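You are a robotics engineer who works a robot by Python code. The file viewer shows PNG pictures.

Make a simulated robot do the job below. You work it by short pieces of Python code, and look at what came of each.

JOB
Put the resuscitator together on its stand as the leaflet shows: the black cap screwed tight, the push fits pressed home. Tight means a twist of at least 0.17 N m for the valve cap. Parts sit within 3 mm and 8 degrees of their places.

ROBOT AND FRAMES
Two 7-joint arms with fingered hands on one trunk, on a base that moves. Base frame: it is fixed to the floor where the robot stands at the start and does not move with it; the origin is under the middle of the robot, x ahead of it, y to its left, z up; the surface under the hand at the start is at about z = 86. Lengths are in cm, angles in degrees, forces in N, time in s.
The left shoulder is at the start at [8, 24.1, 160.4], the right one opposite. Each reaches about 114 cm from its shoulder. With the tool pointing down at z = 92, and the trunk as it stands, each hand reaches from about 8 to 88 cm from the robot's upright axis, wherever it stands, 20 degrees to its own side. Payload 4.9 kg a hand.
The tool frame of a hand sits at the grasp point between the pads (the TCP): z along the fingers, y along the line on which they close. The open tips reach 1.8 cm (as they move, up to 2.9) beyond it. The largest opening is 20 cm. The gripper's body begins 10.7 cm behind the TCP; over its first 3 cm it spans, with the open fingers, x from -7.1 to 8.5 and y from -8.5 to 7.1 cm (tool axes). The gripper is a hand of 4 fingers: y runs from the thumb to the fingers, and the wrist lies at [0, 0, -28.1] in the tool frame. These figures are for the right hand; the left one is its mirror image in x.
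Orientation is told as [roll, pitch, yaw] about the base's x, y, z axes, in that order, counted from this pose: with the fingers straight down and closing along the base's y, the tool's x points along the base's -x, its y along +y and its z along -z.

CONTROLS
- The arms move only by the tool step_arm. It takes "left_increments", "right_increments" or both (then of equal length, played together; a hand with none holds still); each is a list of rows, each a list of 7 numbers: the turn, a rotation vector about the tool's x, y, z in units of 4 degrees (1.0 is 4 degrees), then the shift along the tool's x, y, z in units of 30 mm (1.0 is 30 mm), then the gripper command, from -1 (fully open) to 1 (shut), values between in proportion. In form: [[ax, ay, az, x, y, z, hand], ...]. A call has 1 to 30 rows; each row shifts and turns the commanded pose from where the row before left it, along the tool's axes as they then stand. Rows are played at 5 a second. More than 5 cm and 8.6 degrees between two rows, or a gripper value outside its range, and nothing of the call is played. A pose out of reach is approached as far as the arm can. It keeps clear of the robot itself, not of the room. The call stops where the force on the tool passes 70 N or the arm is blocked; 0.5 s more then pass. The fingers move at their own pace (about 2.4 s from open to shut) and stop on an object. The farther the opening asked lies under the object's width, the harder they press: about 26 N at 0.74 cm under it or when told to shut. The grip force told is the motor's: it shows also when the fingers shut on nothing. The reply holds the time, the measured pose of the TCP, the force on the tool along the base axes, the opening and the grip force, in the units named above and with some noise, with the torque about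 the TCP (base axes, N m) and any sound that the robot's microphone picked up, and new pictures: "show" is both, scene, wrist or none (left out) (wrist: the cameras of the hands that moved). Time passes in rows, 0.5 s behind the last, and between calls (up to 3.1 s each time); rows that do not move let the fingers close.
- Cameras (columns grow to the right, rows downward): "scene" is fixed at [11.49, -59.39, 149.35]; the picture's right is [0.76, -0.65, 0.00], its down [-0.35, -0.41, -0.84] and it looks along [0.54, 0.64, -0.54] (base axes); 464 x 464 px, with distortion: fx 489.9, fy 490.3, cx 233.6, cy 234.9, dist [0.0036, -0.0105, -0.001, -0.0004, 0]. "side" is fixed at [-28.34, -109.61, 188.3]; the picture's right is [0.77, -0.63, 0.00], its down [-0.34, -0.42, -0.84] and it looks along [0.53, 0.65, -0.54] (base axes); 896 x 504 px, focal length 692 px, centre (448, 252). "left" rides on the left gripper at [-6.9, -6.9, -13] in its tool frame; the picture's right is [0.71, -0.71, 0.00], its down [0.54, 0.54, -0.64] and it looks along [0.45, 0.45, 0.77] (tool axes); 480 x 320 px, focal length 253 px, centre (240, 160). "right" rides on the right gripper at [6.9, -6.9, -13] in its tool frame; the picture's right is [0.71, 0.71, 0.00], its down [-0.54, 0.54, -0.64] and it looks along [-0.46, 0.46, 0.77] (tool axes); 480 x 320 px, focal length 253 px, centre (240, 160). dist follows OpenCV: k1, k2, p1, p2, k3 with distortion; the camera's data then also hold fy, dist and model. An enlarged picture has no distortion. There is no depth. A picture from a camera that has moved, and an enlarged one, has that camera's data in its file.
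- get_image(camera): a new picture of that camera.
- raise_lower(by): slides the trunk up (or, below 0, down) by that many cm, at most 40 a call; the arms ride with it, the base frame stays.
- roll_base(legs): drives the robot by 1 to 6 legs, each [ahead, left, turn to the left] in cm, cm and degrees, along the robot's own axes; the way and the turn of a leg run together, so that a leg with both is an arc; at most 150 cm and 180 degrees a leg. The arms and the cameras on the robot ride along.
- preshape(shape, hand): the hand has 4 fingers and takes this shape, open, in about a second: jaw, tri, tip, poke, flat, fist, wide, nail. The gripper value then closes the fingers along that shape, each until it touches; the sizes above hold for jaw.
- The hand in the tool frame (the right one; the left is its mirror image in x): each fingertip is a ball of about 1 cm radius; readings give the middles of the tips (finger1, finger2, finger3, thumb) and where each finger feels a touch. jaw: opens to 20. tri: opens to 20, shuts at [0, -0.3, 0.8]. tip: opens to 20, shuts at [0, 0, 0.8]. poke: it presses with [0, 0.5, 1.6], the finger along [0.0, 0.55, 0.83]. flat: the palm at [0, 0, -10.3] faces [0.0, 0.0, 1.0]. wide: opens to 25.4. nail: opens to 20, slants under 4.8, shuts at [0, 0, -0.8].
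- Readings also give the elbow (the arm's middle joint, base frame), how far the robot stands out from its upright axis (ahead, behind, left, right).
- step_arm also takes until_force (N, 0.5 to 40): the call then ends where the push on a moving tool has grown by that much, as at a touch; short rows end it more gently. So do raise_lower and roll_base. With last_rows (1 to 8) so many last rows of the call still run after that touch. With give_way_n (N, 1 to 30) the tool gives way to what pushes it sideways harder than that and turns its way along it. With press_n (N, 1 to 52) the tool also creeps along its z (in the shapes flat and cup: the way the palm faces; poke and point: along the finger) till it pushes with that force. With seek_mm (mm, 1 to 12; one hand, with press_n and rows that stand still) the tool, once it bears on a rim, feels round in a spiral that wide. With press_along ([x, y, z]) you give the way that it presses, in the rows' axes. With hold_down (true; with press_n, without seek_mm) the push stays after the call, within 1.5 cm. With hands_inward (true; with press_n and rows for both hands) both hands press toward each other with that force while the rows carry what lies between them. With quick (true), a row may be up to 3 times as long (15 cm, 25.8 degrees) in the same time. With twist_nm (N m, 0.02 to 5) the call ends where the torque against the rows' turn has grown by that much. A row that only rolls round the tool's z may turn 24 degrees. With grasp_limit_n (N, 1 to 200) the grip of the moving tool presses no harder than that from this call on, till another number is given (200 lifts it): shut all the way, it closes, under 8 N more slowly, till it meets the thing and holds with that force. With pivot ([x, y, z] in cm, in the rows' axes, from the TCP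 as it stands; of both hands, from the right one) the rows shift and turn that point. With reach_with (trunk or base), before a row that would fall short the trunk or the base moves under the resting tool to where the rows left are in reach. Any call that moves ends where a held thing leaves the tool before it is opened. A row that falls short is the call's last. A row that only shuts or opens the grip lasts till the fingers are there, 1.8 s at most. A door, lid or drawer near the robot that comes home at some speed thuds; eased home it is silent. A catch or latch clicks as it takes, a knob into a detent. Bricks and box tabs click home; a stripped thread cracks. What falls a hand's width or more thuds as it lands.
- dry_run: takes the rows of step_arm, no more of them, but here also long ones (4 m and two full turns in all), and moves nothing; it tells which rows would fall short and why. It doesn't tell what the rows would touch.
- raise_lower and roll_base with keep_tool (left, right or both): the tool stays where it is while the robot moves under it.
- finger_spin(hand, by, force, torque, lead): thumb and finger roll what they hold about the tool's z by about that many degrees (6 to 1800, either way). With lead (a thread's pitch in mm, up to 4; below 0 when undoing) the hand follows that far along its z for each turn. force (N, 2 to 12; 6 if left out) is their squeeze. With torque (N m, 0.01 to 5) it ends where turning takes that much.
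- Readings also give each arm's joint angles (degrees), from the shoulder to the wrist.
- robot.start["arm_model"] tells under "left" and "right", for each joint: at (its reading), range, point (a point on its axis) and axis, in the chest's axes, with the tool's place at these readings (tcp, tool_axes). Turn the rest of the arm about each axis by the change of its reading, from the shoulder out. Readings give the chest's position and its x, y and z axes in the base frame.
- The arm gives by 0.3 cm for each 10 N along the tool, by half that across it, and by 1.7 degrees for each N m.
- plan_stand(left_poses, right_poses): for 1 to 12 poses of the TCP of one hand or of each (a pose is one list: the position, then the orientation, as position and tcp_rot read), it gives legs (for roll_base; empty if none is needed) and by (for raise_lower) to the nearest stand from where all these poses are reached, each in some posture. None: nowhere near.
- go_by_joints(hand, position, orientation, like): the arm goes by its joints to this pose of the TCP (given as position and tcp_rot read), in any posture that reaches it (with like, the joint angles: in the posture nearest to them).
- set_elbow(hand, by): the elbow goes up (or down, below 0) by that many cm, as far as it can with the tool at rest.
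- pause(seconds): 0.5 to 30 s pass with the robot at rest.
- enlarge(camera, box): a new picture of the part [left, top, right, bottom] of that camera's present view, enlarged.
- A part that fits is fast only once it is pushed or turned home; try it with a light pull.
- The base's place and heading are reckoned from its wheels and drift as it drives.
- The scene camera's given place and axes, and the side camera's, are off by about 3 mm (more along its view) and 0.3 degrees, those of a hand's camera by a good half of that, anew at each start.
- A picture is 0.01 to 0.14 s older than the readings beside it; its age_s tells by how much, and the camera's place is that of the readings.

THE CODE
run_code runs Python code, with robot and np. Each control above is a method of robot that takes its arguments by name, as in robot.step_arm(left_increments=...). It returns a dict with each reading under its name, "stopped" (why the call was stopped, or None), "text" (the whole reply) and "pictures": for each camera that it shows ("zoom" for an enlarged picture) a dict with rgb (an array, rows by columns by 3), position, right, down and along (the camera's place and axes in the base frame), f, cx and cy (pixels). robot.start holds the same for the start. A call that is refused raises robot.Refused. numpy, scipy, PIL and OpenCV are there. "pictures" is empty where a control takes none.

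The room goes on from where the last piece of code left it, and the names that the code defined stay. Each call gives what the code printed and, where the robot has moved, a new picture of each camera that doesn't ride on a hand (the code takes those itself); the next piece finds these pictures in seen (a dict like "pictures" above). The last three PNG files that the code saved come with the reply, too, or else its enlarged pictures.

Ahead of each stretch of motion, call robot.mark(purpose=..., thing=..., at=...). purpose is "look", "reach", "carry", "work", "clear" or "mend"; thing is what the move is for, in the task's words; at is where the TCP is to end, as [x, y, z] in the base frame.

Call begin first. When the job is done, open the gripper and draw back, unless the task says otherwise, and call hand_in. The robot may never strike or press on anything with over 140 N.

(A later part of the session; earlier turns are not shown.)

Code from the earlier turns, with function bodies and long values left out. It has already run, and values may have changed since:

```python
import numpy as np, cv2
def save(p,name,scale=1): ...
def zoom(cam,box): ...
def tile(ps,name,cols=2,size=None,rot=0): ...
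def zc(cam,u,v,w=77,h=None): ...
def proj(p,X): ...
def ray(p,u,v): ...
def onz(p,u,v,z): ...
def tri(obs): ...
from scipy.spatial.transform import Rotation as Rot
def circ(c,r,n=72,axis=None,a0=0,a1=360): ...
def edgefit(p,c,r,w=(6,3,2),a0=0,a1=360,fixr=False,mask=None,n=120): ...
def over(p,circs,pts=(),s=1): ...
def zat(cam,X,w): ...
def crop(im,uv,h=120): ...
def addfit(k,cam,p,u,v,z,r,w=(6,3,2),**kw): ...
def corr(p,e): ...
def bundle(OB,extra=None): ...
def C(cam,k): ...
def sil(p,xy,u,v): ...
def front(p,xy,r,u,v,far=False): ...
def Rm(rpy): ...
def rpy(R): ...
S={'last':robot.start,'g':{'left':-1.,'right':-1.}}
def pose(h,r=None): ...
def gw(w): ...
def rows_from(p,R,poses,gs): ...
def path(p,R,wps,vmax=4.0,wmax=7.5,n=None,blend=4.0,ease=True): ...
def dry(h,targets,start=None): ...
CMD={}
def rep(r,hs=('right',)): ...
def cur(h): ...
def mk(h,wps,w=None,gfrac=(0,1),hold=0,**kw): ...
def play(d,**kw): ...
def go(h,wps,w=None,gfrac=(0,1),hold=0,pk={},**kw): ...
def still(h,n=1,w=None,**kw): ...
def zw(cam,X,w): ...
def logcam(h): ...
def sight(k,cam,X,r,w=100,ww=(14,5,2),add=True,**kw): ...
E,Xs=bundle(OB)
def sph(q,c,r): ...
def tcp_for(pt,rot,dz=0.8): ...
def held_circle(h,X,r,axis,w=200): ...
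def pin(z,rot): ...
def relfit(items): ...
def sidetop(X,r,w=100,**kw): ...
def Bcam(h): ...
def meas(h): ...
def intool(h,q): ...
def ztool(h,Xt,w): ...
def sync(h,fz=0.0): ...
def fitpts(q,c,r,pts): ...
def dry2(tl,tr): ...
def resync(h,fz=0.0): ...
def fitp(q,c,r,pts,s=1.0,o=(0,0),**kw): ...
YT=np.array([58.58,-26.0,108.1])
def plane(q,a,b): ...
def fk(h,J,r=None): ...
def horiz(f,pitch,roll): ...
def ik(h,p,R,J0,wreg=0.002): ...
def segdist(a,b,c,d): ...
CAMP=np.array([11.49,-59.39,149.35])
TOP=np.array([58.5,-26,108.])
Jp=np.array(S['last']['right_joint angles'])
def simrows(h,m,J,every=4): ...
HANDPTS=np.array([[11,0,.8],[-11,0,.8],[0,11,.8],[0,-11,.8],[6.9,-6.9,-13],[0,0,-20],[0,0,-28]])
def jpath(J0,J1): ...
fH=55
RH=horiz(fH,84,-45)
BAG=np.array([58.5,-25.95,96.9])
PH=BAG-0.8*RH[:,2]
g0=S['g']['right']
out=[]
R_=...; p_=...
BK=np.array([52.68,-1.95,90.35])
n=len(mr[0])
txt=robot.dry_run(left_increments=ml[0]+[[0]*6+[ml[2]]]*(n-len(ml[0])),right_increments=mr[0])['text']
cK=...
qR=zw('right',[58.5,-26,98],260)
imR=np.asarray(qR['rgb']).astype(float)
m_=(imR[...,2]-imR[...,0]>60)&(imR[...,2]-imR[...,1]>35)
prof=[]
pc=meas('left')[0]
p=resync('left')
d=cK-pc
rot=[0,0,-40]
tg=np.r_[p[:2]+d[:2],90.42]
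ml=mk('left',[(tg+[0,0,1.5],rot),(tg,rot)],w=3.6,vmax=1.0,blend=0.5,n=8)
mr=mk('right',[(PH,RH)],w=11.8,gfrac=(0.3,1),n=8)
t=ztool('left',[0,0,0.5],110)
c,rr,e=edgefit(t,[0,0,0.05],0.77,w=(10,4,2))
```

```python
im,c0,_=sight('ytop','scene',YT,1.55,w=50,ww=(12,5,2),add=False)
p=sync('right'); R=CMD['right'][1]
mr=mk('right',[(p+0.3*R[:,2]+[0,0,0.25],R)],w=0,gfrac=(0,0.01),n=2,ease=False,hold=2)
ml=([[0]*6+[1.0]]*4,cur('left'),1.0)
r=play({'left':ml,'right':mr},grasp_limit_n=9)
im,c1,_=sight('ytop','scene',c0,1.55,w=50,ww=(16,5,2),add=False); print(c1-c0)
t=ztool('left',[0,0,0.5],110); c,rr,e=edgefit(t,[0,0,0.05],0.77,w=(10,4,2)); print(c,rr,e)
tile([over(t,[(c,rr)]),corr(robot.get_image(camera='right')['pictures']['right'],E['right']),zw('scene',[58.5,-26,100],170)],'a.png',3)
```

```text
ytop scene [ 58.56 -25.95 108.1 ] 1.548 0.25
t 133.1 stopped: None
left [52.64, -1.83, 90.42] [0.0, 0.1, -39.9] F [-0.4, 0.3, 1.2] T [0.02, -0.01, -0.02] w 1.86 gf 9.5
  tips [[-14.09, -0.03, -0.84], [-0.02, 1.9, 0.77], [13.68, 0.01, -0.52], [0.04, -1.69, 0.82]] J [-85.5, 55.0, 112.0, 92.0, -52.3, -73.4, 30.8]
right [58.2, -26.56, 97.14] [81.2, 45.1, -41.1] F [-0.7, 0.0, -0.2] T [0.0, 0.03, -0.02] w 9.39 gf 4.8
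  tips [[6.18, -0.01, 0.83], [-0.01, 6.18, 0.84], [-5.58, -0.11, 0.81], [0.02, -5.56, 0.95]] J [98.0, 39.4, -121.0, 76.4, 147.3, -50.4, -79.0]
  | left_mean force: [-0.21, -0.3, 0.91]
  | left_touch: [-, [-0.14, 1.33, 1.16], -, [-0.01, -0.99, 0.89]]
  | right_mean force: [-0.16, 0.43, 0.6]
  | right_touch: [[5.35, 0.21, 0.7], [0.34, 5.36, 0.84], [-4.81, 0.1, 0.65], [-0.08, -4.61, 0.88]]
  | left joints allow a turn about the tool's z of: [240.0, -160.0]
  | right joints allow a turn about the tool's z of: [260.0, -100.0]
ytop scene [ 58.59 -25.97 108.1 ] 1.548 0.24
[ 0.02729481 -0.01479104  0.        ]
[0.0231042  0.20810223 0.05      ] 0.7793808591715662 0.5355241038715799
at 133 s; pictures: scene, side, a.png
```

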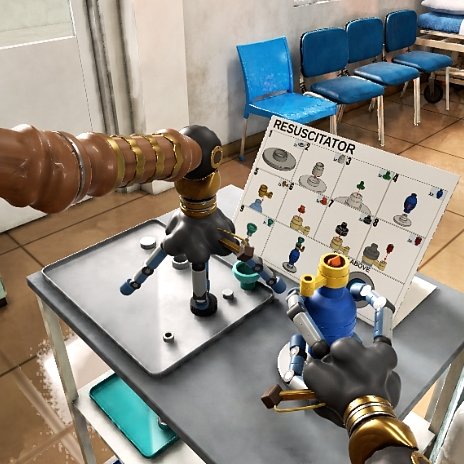

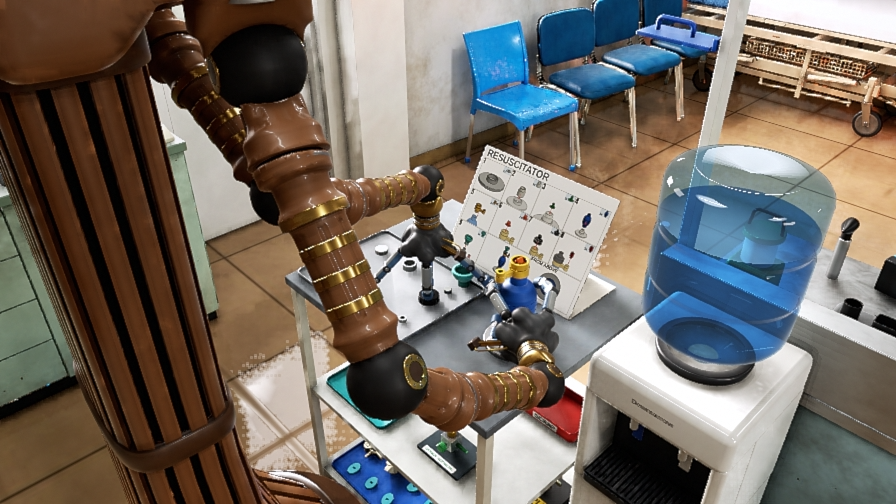

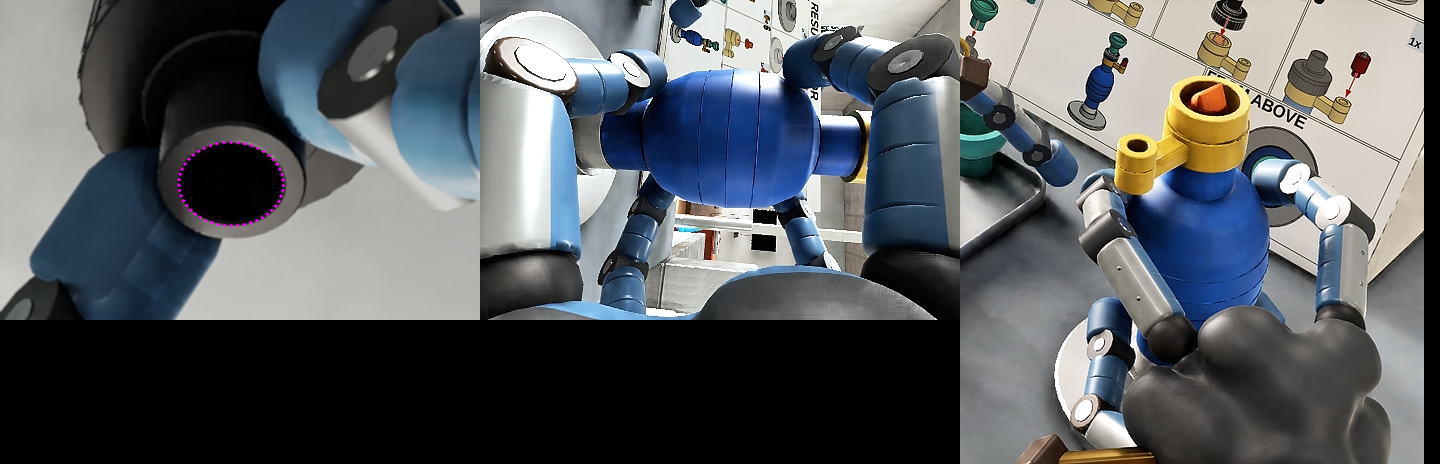

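```python
YT=c1.copy(); kt=np.array([-0.03,0.13,4.07]); rot=[0,0,50]
tgt=YT+[0,0,0.6]-Rm(rot)@kt
robot.mark(purpose='carry',thing='black valve cap',at=[float(tgt[0]),float(tgt[1]),111.6])
p=sync('left')
m=mk('left',[([p[0],p[1],96],[0,0,-40]),([54,-6,114.5],[0,0,15]),([tgt[0],tgt[1],115.2],rot),(tgt,rot)],vmax=3.0,wmax=8,blend=2.5); print(len(m[0]))
txt=robot.dry_run(left_increments=m[0])['text']; print(txt)
if txt.startswith('every'):
    r=play({'left':m}); print(r['left_elbow'],r['right_force'],r['right_grasp_force'],r['right_fingertips'])
    p=sync('left'); R=meas('left')[1]; print(p,tgt)
    D=p+R@kt
    q2=zw('scene',YT+[0,0,1.2],70); q=zw('left',YT+[0,0,1.5],190)
    cs=[(YT,2.03),(D,2.55),(D+[0,0,1.75],2.55),(D+[0,0,4.1],1.1)]
    tile([over(q2,cs,s=1.5),over(q,cs,s=1.6)],'a.png',2)
```

```text
19
every row is in reach
left fingertips at the last pose, as now bent (base frame): [[67.7, -15.3, 113.7], [57.2, -24.9, 111.9], [49.9, -36.7, 113.3], [60.0, -27.2, 112.0]]
t 137.9 stopped: None
left [58.77, -26.22, 112.75] [0.0, -0.3, 50.3] F [0.6, -0.5, 0.1] T [0.0, -0.04, -0.02] w 1.86 gf 9.1
  tips [[-11.73, 0.06, 0.66], [-0.02, 1.9, 0.77], [12.39, 0.02, 0.28], [0.04, -1.69, 0.82]] J [-82.1, 74.5, 93.7, 75.4, -75.9, -82.3, 145.6]
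  | left_touch: [-, [-0.17, 1.25, 0.93], -, [-0.01, -1.01, 0.82]]
  | right_touch: [[5.24, 0.12, 0.55], [0.24, 5.29, 0.7], [-4.85, 0.01, 0.65], [-0.15, -4.77, 0.81]]
  | left joints allow a turn about the tool's z of: [360.0, -20.0]
[17.96, -18.07, 147.46] [0.3, 0.9, 1.0] 9.2 [[6.03, 0.01, 0.82], [0.07, 5.99, 0.81], [-5.54, -0.07, 0.84], [-0.05, -5.39, 0.79]]
[ 58.77177009 -26.14328477 112.75405018] [ 58.66728186 -26.0753075  112.77      ]
at 138 s; pictures: scene, side, a.png
```

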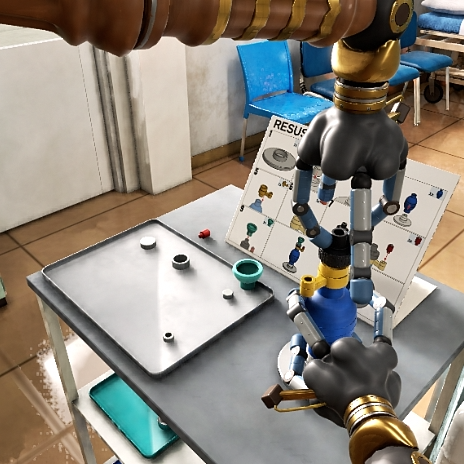

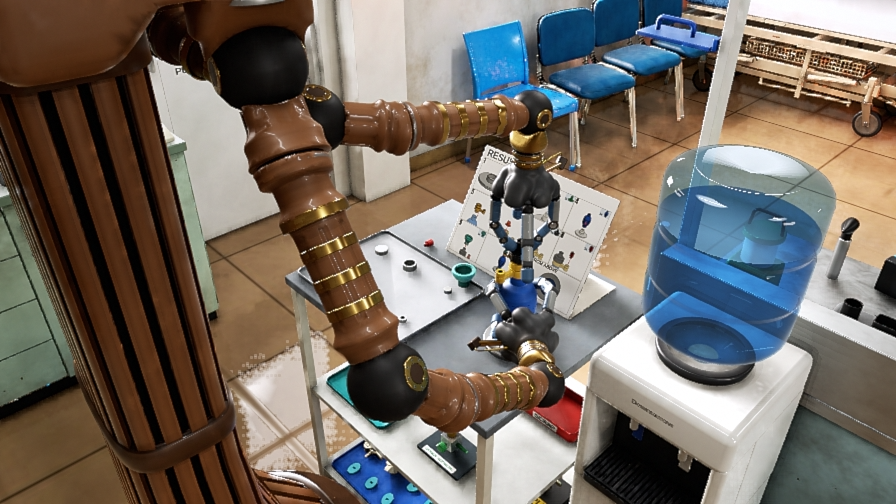

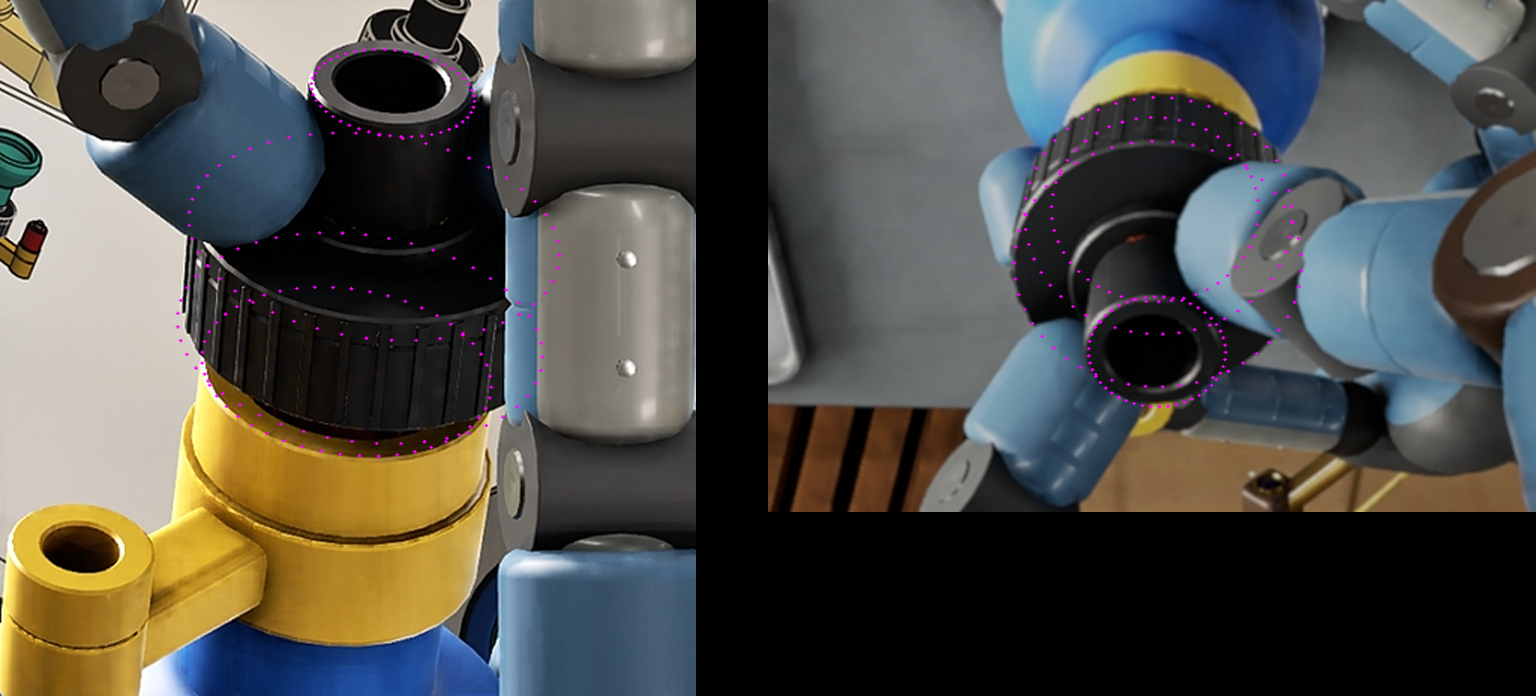

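```python
def fp(q,c,r,pts,s,o=(0,0)): return fitpts(q,np.array(c,float),r,(np.array(pts,float)-o)/s)
YB=YT-[0,0,3.2]; KT=D+[0,0,4.1]; KB=D+[0,0,1.75]
kS=fp(q2,D,2.55,[(215,375),(270,412),(340,428),(400,431),(460,422),(500,406)],1.5)
bS=fp(q2,KB,2.52,[(200,243),(260,292),(340,315),(420,318),(490,306)],1.5)
sS,e=fitp(q2,KT,0.77,[(332,82),(388,52),(447,84),(392,113)],1.5)
yS,e2=fitp(q2,YB,2.17,[(272,630),(330,643),(390,641),(440,624),(470,590)],1.5,a0=195,a1=290)
rS,e3=fitp(q2,YT,2.03,[(200,385),(240,425),(300,452),(370,460),(440,448),(485,420)],1.5,a0=150,a1=280)
kL=fp(q,D,2.55,[(1045,145),(1075,115),(1130,96),(1190,97),(1245,122)],1.6,(768,0))
sL,e4=fitp(q,KT,0.77,[(1102,350),(1150,314),(1197,350),(1150,388)],1.6,(768,0))
yL,e5=fitp(q,YB,2.17,[(1070,110),(1100,68),(1160,51),(1220,64),(1255,105)],1.6,(768,0),a0=-55,a1=65)
print('scene',kS-D,bS-KB,sS-KT,yS-YB,rS-YT); print('left',kL-D,sL-KT,yL-YB)
d,res=relfit([(q2,D,kS,YB,yS),(q,D,kL,YB,yL)]); print('yellow bottom - cap bottom',YB+d-D,res)
d2,res=relfit([(q2,D,kS,KT,sS),(q,D,kL,KT,sL)]); print('spout top - cap bottom',KT+d2-D,res)
d3,res=relfit([(q2,KT,sS,YB,yS),(q,KT,sL,YB,yL)]); print('yellow bottom - spout top',YB+d3-KT,res)
tile([over(q2,[(kS,2.55),(bS,2.52),(sS,.77),(yS,2.17),(rS,2.03)],s=1.5),over(q,[(kL,2.55),(sL,.77),(yL,2.17)],s=1.6)],'a.png',2)
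```

```text
scene [0.1841682  0.20209293 0.        ] [0.25678662 0.35747366 0.        ] [0.1554525  0.20031263 0.        ] [-0.06784758 -0.09695963  0.        ] [-0.00933484 -0.03316428  0.        ]
left [0.0795123  0.04983026 0.        ] [0.00885431 0.11458641 0.        ] [-0.07811856 -0.14712927  0.        ]
yellow bottom - cap bottom [-0.28855271 -0.15944159 -3.85092788] [-0.0209589  -0.00814539  0.02087037 -0.00897029]
spout top - cap bottom [-0.05237213  0.02707176  4.10314476] [-0.03683686 -0.017826    0.03869083 -0.01774447]
yellow bottom - spout top [-0.23928078 -0.18794005 -7.94875142] [ 0.01578149  0.00613326 -0.01571483  0.00675439]
at 138 s; pictures: a.png
```

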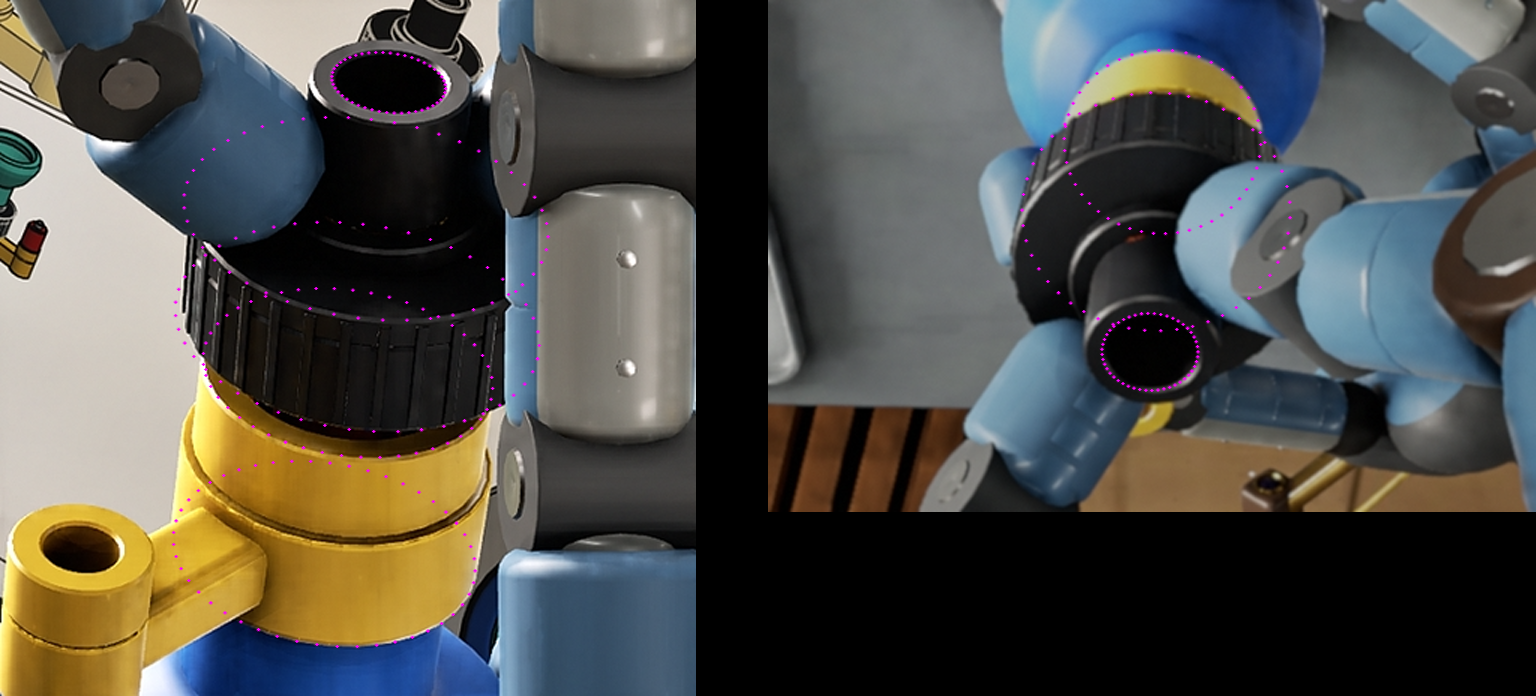

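```python
p,R=CMD['left']; p0=p.copy()
r=go('left',[(p+[-0.25,-0.14,-0.2],R),(p+[-0.25,-0.14,-2.1],R)],pk=dict(vmax=0.25,ease=False,blend=0.01),until_force=3.5)
p=sync('left'); print(p-p0, r['right_force'])
q2=zw('scene',YT+[0,0,0.5],70); q=zw('left',YT+[0,0,1.0],190)
tile([over(q2,[],s=1.5),over(q,[],s=1.6)],'a.png',2)
```

```text
t 139.5 stopped: stopped in row 5 (left hand): the force on the tool changed by as much as was asked; the commanded pose now lies on the row's line, as far along as the tool got
left [58.42, -26.38, 112.1] [0.1, -0.3, 50.3] F [-0.3, 0.0, 0.3] T [-0.03, -0.02, -0.02] w 1.83 gf 8.6
  tips [[-11.73, 0.06, 0.66], [0.02, 1.78, 0.64], [12.39, 0.02, 0.28], [0.04, -1.69, 0.82]] J [-82.4, 74.0, 93.8, 75.3, -75.4, -82.0, 145.9]
  | left_touch: [-, [-0.07, 1.35, 1.09], -, [0.0, -0.98, 0.78]]
  | right_touch: [[5.37, 0.24, 0.55], [0.18, 5.29, 0.71], [-4.74, -0.04, 0.55], [-0.09, -4.74, 0.74]]
  | left joints allow a turn about the tool's z of: [360.0, -20.0]
  | stopped in row 5 (left hand): the force on the tool changed by as much as was asked; the commanded pose now lies on the row's line, as far along as the tool got
[-0.34715943 -0.09468552 -0.62902953] [0.1, 1.2, 0.4]
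at 140 s; pictures: scene, side, a.png
```

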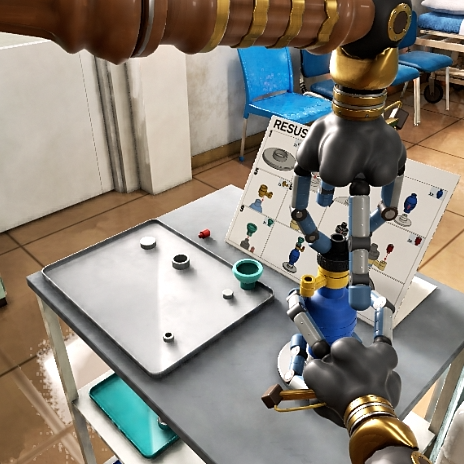

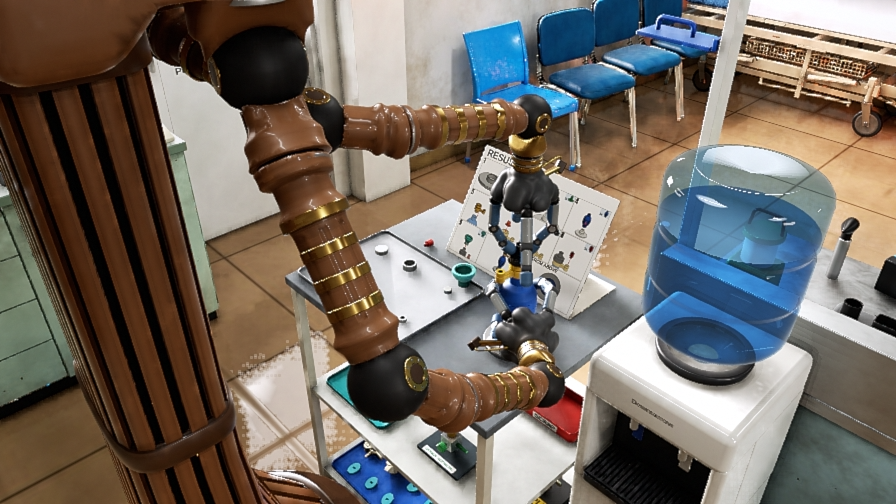

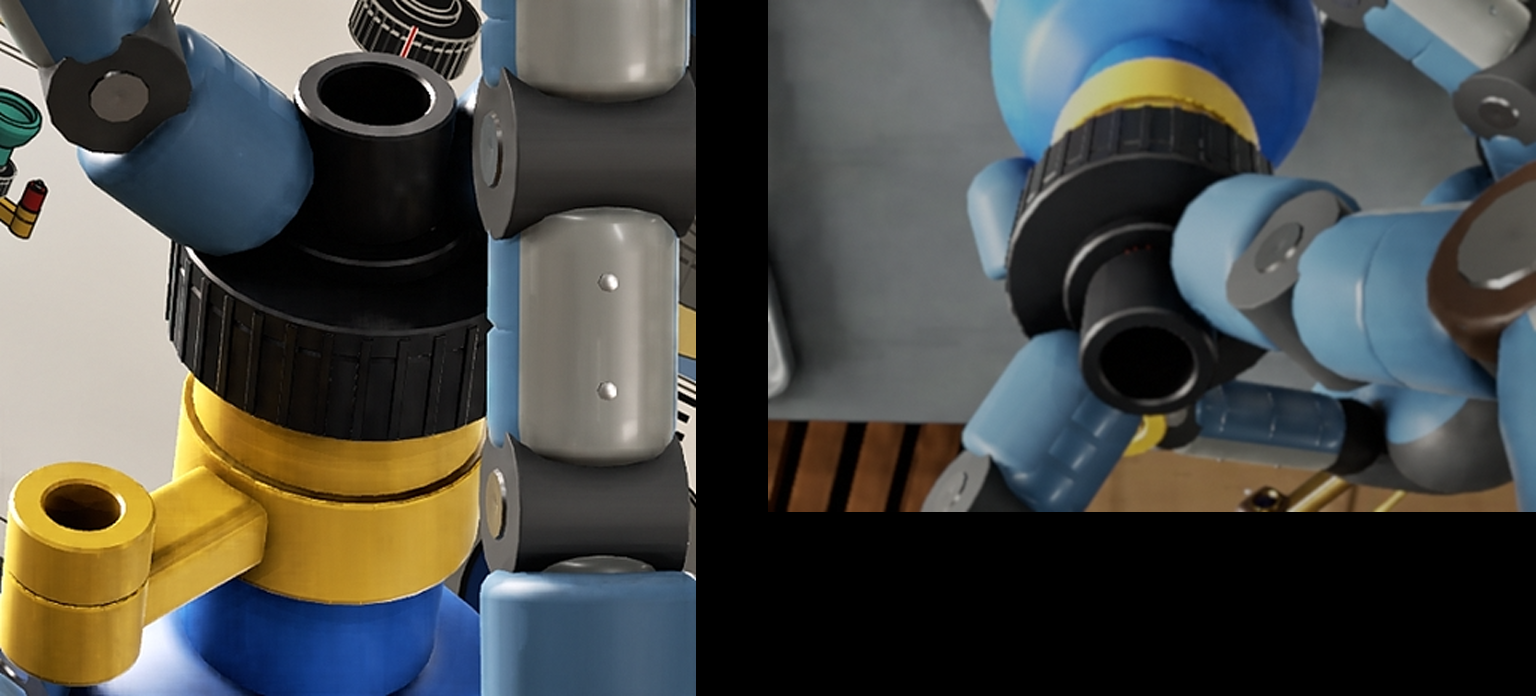

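```python
D=np.r_[YT[:2],108.1]; KT=D+[0,0,4.1]; YS=YT-[0,0,1.32]
kS=fp(q2,D,2.55,[(200,380),(255,417),(320,437),(390,441),(440,434),(485,418)],1.5)
sS,e=fitp(q2,KT,0.77,[(317,94),(373,64),(432,96),(377,125)],1.5)
yS,e2=fitp(q2,YB,2.17,[(272,589),(330,602),(390,600),(440,583),(470,549)],1.5,a0=195,a1=290)
kL=fp(q,D,2.55,[(1036,158),(1068,126),(1125,106),(1185,106),(1240,132)],1.6,(768,0))
sL,e4=fitp(q,KT,0.77,[(1098,361),(1146,325),(1193,361),(1146,398)],1.6,(768,0))
yL,e5=fitp(q,YB,2.17,[(1057,122),(1090,76),(1155,57),(1215,70),(1252,118)],1.6,(768,0),a0=-55,a1=65)
print('scene',kS-D,sS-KT,yS-YB); print('left',kL-D,sL-KT,yL-YB)
d,res=relfit([(q2,D,kS,YB,yS),(q,D,kL,YB,yL)]); print('yellow bottom - cap bottom',YB+d-D,res)
d3,res=relfit([(q2,KT,sS,YB,yS),(q,KT,sL,YB,yL)]); print('yellow bottom - spout top',YB+d3-KT,res)
q5=zw('side',YT+[0,0,0.5],100)
tile([over(q2,[(kS,2.55),(sS,.77),(yS,2.17)],s=1.5),over(q,[(kL,2.55),(sL,.77),(yL,2.17)],s=1.6),q5['rgb'][:,150:750],zw('right',YT,130)],'a.png',2)
```

```text
scene [-0.03241888 -0.05398925  0.        ] [-0.15269595 -0.04021116  0.        ] [-0.03180532 -0.09176242  0.        ]
left [-0.09468016  0.00858271  0.        ] [-0.19559505  0.03502506  0.        ] [-0.09368908 -0.04665246  0.        ]
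yellow bottom - cap bottom [-0.00581162 -0.04965864 -3.19493929] [ 0.00592372  0.00231169 -0.00590003  0.00253046]
yellow bottom - spout top [ 0.08143478 -0.08047632 -7.27457228] [ 0.00074751  0.00029171 -0.00074453  0.00031932]
at 140 s; pictures: a.png
```

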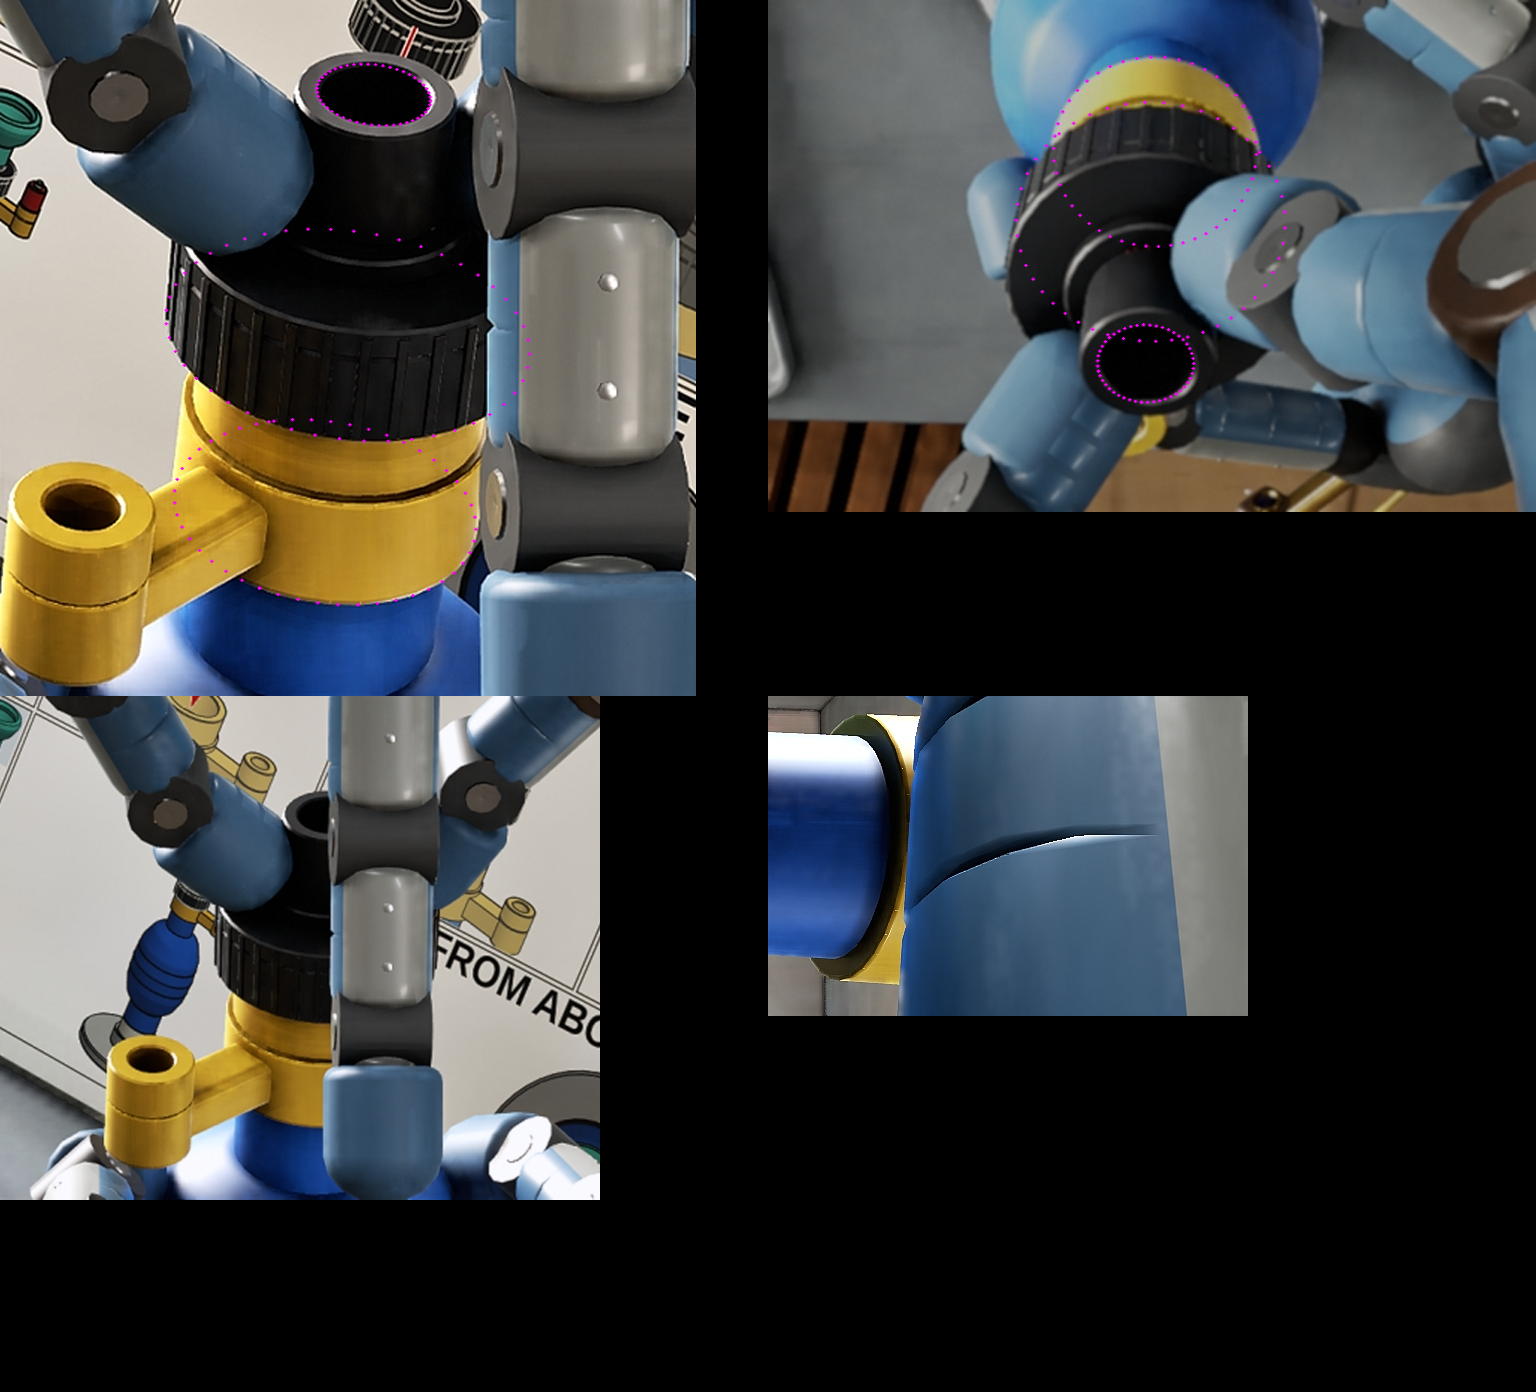

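```python
p0=resync('left'); R=CMD['left'][1]
r=go('left',[(p0+[0.04,-0.08,0],R)],pk=dict(n=2,ease=False),hold=4,press_n=4)
p=sync('left'); print(p-p0, r['right_force'])
q2=zw('scene',YT+[0,0,0.5],70); q=zw('left',YT+[0,0,1.0],190)
tile([over(q2,[],s=1.5),over(q,[],s=1.6)],'a.png',2)
```

```text
t 141.1 stopped: None
left [58.57, -26.25, 111.17] [0.0, -0.4, 50.3] F [0.3, -0.7, -1.5] T [0.11, 0.1, -0.02] w 1.76 gf 8.7
  tips [[-11.64, 0.05, 0.61], [0.02, 1.78, 0.64], [12.39, 0.02, 0.28], [0.04, -1.69, 0.82]] J [-82.2, 73.4, 94.0, 74.5, -75.0, -81.6, 146.2]
  | left_mean force: [-0.51, 0.4, 0.17]
  | left_touch: [-, [-0.02, 1.48, 1.2], -, [0.01, -0.98, 0.74]]
  | right_mean force: [0.64, 0.12, 0.13]
  | right_touch: [[5.26, 0.24, 0.59], [0.16, 5.41, 0.7], [-4.8, -0.03, 0.61], [-0.14, -4.74, 0.83]]
  | left joints allow a turn about the tool's z of: [360.0, -20.0]
[ 0.09867669 -0.02137975 -0.90559004] [-0.2, 1.0, 1.4]
at 141 s; pictures: scene, side, a.png
```

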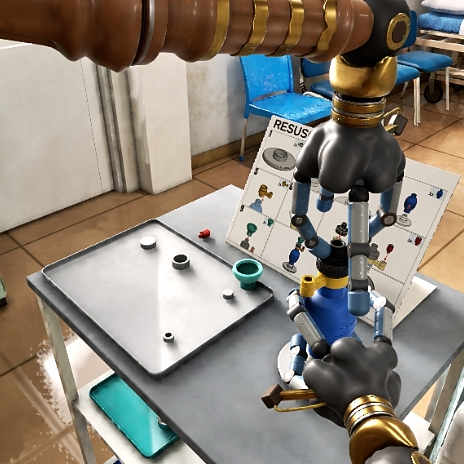

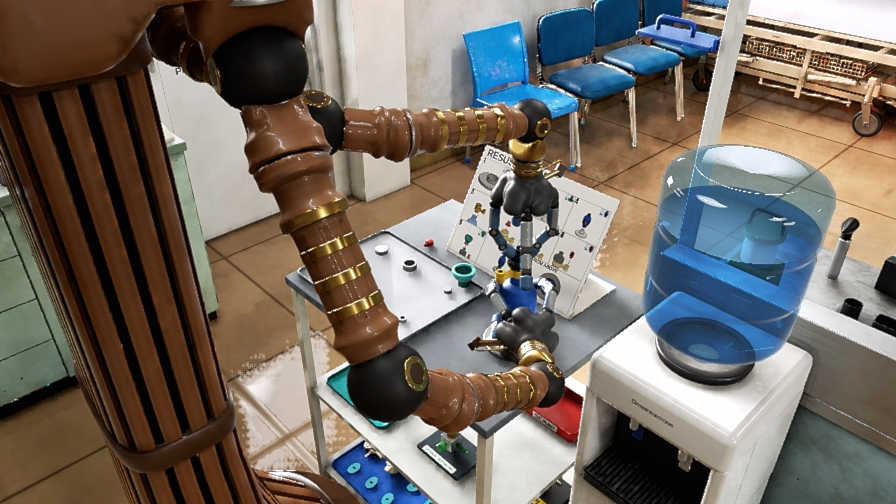

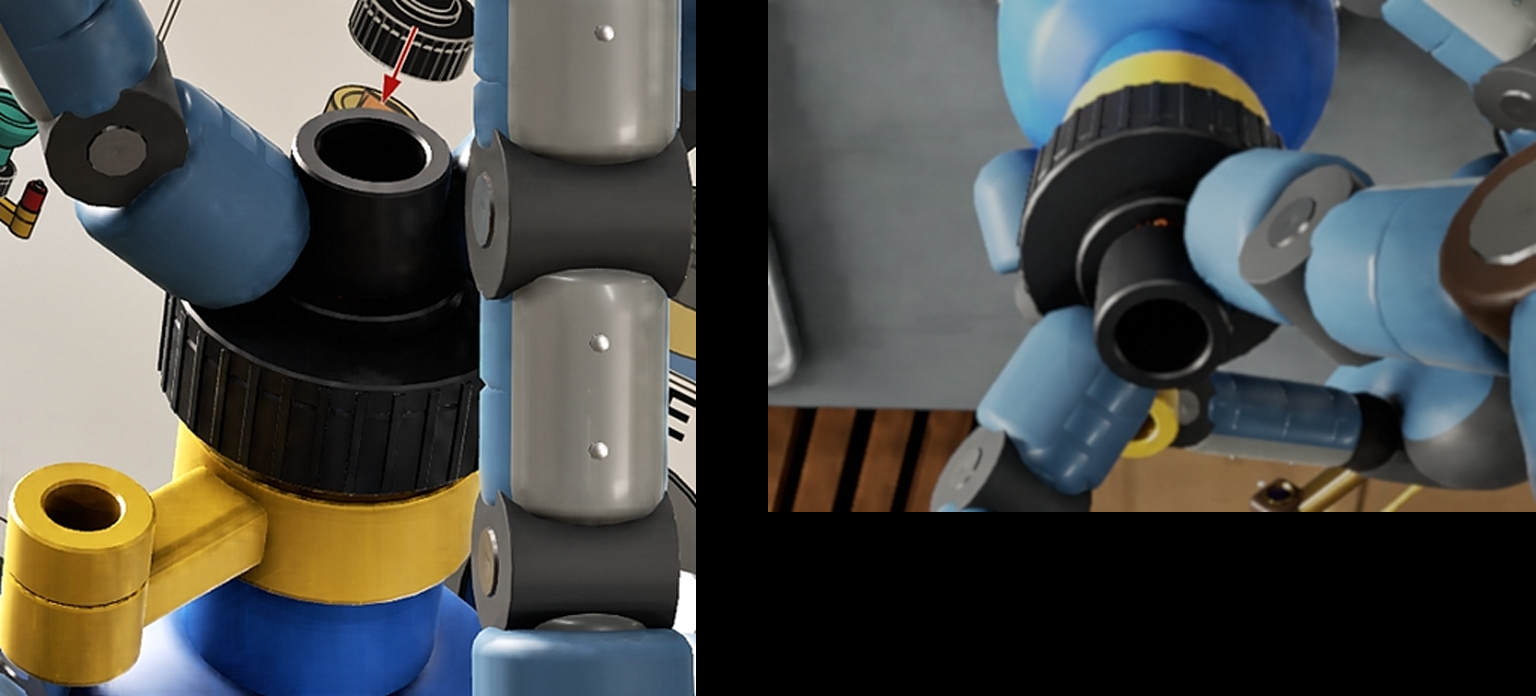

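```python
robot.mark(purpose='work',thing='black valve cap',at=[58.55,-26.2,110.8])
def port_az():
    q=zw('scene',np.array([53.4,-25.8,107.48]),70); c,rr,e=edgefit(q,[53.35,-25.8,107.48],0.53,w=(14,5,2)); return q,c,rr,e
_,pc0,_,_=port_az(); print(pc0)
rows=[[0,0,a/4,0,0,0,1.0] for a in [0,4,8]+[11]*17+[6]]
r=robot.step_arm(left_increments=rows,press_n=4,twist_nm=0.2,grasp_limit_n=20,pivot=[-0.03,0.08,0]); CMD['left']=None; rep(r,('left','right'))
q,pc1,rr,e=port_az(); print(pc1,rr,e)
tile([over(zw('scene',YT+[0,0,0.5],70),[],s=1.5),over(zw('left',YT+[0,0,1.0],190),[],s=1.6)],'a.png',2)
```

```text
[ 53.31427633 -25.79507496 107.48      ]
t 145.7 stopped: None
left [58.37, -26.25, 111.07] [0.4, 0.3, -154.7] F [1.6, 1.6, 3.3] T [-0.14, -0.09, 0.02] w 1.82 gf 20.0
  tips [[-11.57, -0.05, 0.72], [-0.12, 1.79, 0.7], [12.45, 0.05, 0.37], [0.01, -1.59, 0.65]] J [-78.0, 53.1, 63.3, 75.2, -46.5, -100.4, -48.4]
right [58.24, -26.52, 97.08] [81.6, 45.4, -40.9] F [-1.6, -2.3, 0.4] T [0.22, 0.04, -0.03] w 9.38 gf 9.4
  tips [[6.03, 0.01, 0.82], [0.07, 5.99, 0.81], [-5.54, -0.07, 0.84], [-0.05, -5.39, 0.79]] J [98.3, 39.5, -121.0, 76.6, 147.5, -50.5, -78.8]
  | left_touch: [-, [-0.21, 1.51, 1.4], -, [-0.06, -1.01, 0.66]]
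  | right_touch: [[5.28, 0.19, 0.55], [0.18, 5.25, 0.71], [-4.84, 0.04, 0.61], [-0.15, -4.62, 0.69]]
  | left joints allow a turn about the tool's z of: [180.0, -230.0]
[ 53.28632566 -26.12906816 107.48      ] 0.7061494453629373 0.21242207460925194
at 146 s; pictures: scene, side, a.png
```

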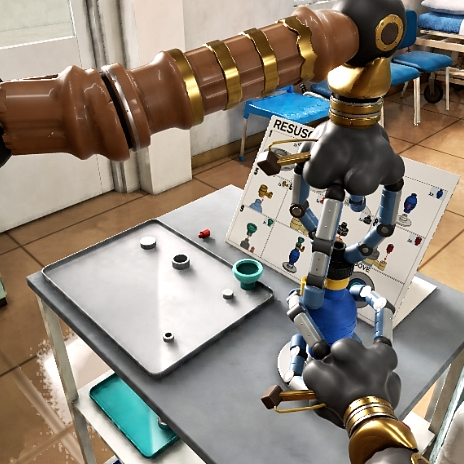

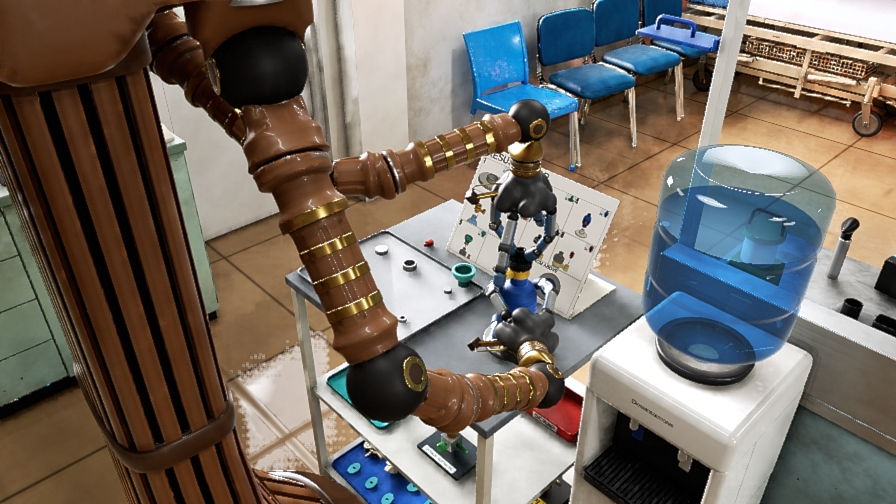

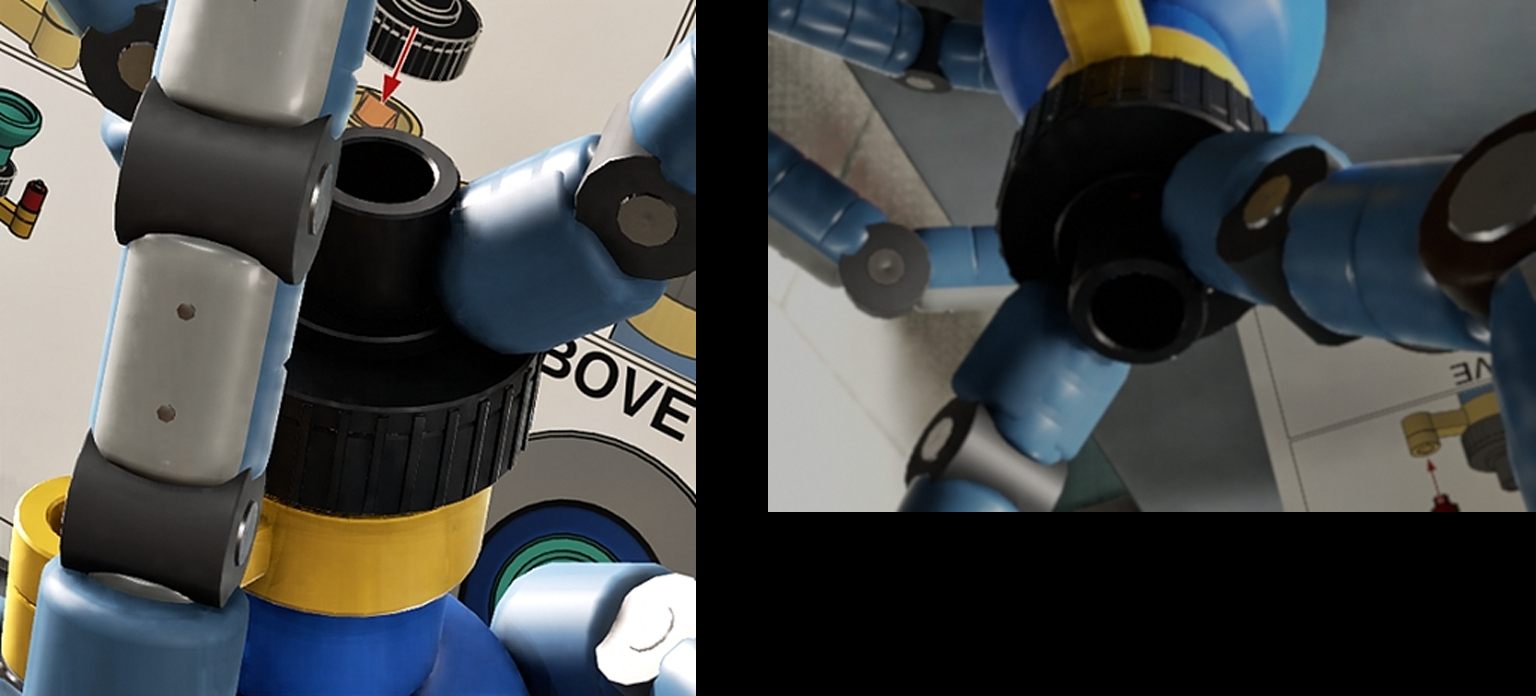

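```python
R=pose('left')[1]; sh=R.T@np.array([0.08,0.1,0])/3
rows=[[0,0,5/4,float(sh[0]),float(sh[1]),0,1.0]]+[[0,0,5/4,0,0,0,1.0]]*29
r=robot.step_arm(left_increments=rows,press_n=4,twist_nm=0.24,pivot=[-0.03,0.08,0]); CMD['left']=None; rep(r,('left','right'))
q,pc1,rr,e=port_az(); print(pc1,rr,e)
tile([over(zw('scene',YT+[0,0,0.5],70),[],s=1.5),over(zw('left',YT+[0,0,1.0],190),[],s=1.6)],'a.png',2)
```

```text
t 152.3 stopped: None
left [58.47, -26.21, 110.94] [0.1, -0.1, 55.1] F [-2.1, -0.2, 3.9] T [0.15, 0.22, 0.08] w 1.8 gf 20.6
  tips [[-11.57, -0.05, 0.72], [0.0, 1.8, 0.72], [12.45, 0.05, 0.37], [0.01, -1.59, 0.65]] J [-50.0, 38.8, 8.4, 74.2, -5.8, -112.5, -173.7]
right [58.15, -26.45, 97.07] [81.0, 45.1, -41.4] F [1.2, 1.3, 1.0] T [-0.07, 0.06, -0.02] w 9.38 gf 8.7
  tips [[6.03, 0.01, 0.82], [0.07, 5.99, 0.81], [-5.54, -0.07, 0.84], [-0.05, -5.39, 0.79]] J [98.2, 39.7, -121.2, 77.0, 147.3, -49.9, -78.7]
  | left_touch: [-, [-0.02, 1.44, 1.56], -, [0.0, -0.98, 0.75]]
  | right_touch: [[5.31, 0.24, 0.61], [0.18, 5.32, 0.74], [-4.79, -0.06, 0.7], [-0.1, -4.73, 0.79]]
  | left joints allow a turn about the tool's z of: [30.0, -360.0]
[ 53.27767083 -25.815362   107.48      ] 0.531230459751211 0.21686358108477782
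at 152 s; pictures: scene, side, a.png
```

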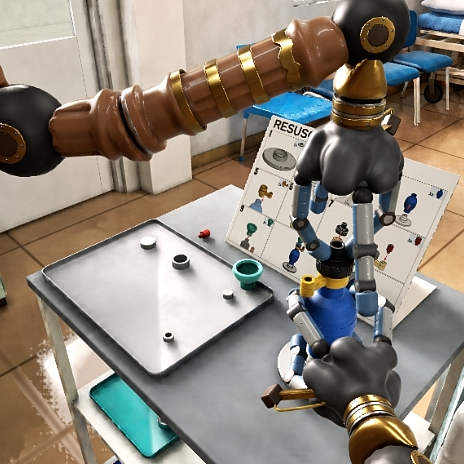

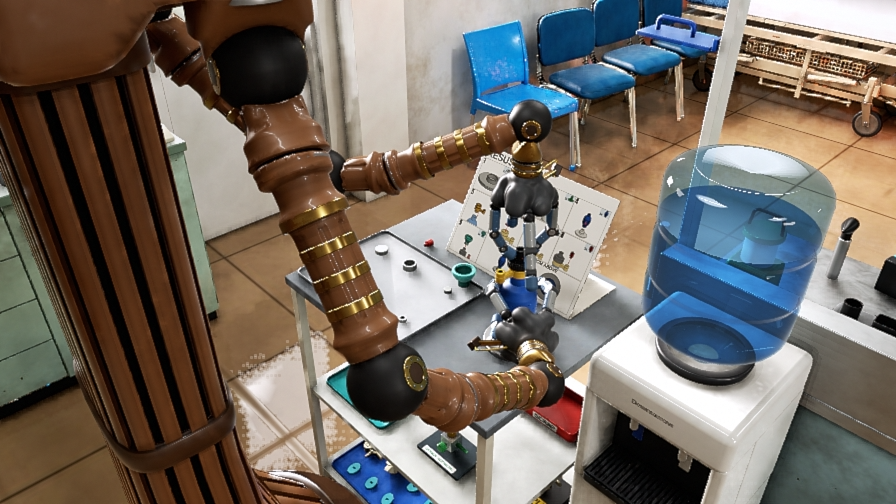

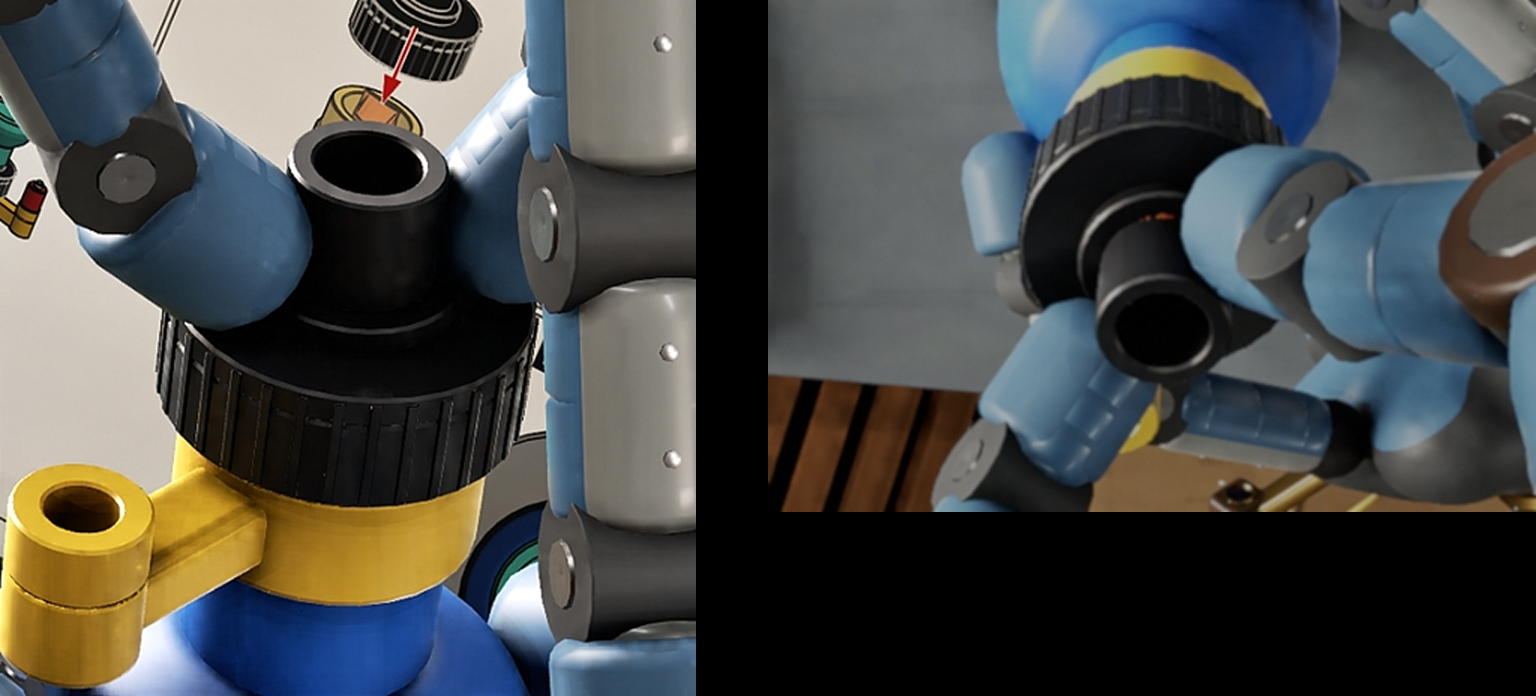

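```python
rows=[[0,0,3/4,0,0,0,1.0]]*8
txt=robot.dry_run(left_increments=rows)['text']; print(txt)
if txt.startswith('every'):
    r=robot.step_arm(left_increments=rows+[[0]*6+[1.0]]*2,press_n=4,twist_nm=0.18,pivot=[-0.03,0.08,0]); CMD['left']=None; rep(r,('left','right')); print(r['left_elbow'])
    q,pc1,rr,e=port_az(); print(pc1,rr,e)
    tile([over(zw('scene',YT+[0,0,0.5],70),[],s=1.5)],'a.png',1)
```

```text
every row is in reach
left fingertips at the last pose, as now bent (base frame): [[68.5, -20.2, 110.2], [57.6, -24.7, 110.1], [48.0, -32.7, 110.4], [59.4, -27.6, 110.1]]
t 154.6 stopped: None
left [58.47, -26.17, 110.91] [0.4, -0.3, 31.2] F [-1.6, 0.6, 2.4] T [0.19, 0.14, 0.08] w 1.8 gf 20.1
  tips [[-11.57, -0.05, 0.72], [0.0, 1.8, 0.72], [12.45, 0.05, 0.37], [0.01, -1.59, 0.65]] J [-19.7, 45.9, -45.3, 74.1, 32.0, -107.3, -173.4]
right [58.17, -26.44, 97.06] [80.9, 45.1, -41.4] F [1.6, 2.2, 0.5] T [-0.1, 0.11, -0.07] w 9.38 gf 8.9
  tips [[6.03, 0.01, 0.82], [0.07, 5.99, 0.81], [-5.54, -0.07, 0.84], [-0.05, -5.39, 0.79]] J [98.3, 39.7, -121.2, 77.1, 147.3, -49.9, -78.7]
  | left_mean force: [-2.09, 0.24, 3.46]
  | left_touch: [-, [-0.05, 1.51, 1.53], -, [0.0, -0.95, 0.72]]
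  | right_mean force: [1.32, 1.31, -0.16]
  | right_touch: [[5.29, 0.15, 0.56], [0.18, 5.23, 0.75], [-4.81, -0.04, 0.72], [-0.15, -4.62, 0.72]]
  | left joints allow a turn about the tool's z of: [0.0, -360.0]
[39.15, 9.85, 130.54]
[ 53.3336123 -25.7862031 107.48     ] 0.526335329033985 0.24562162668874302
at 155 s; pictures: scene, side, a.png
```

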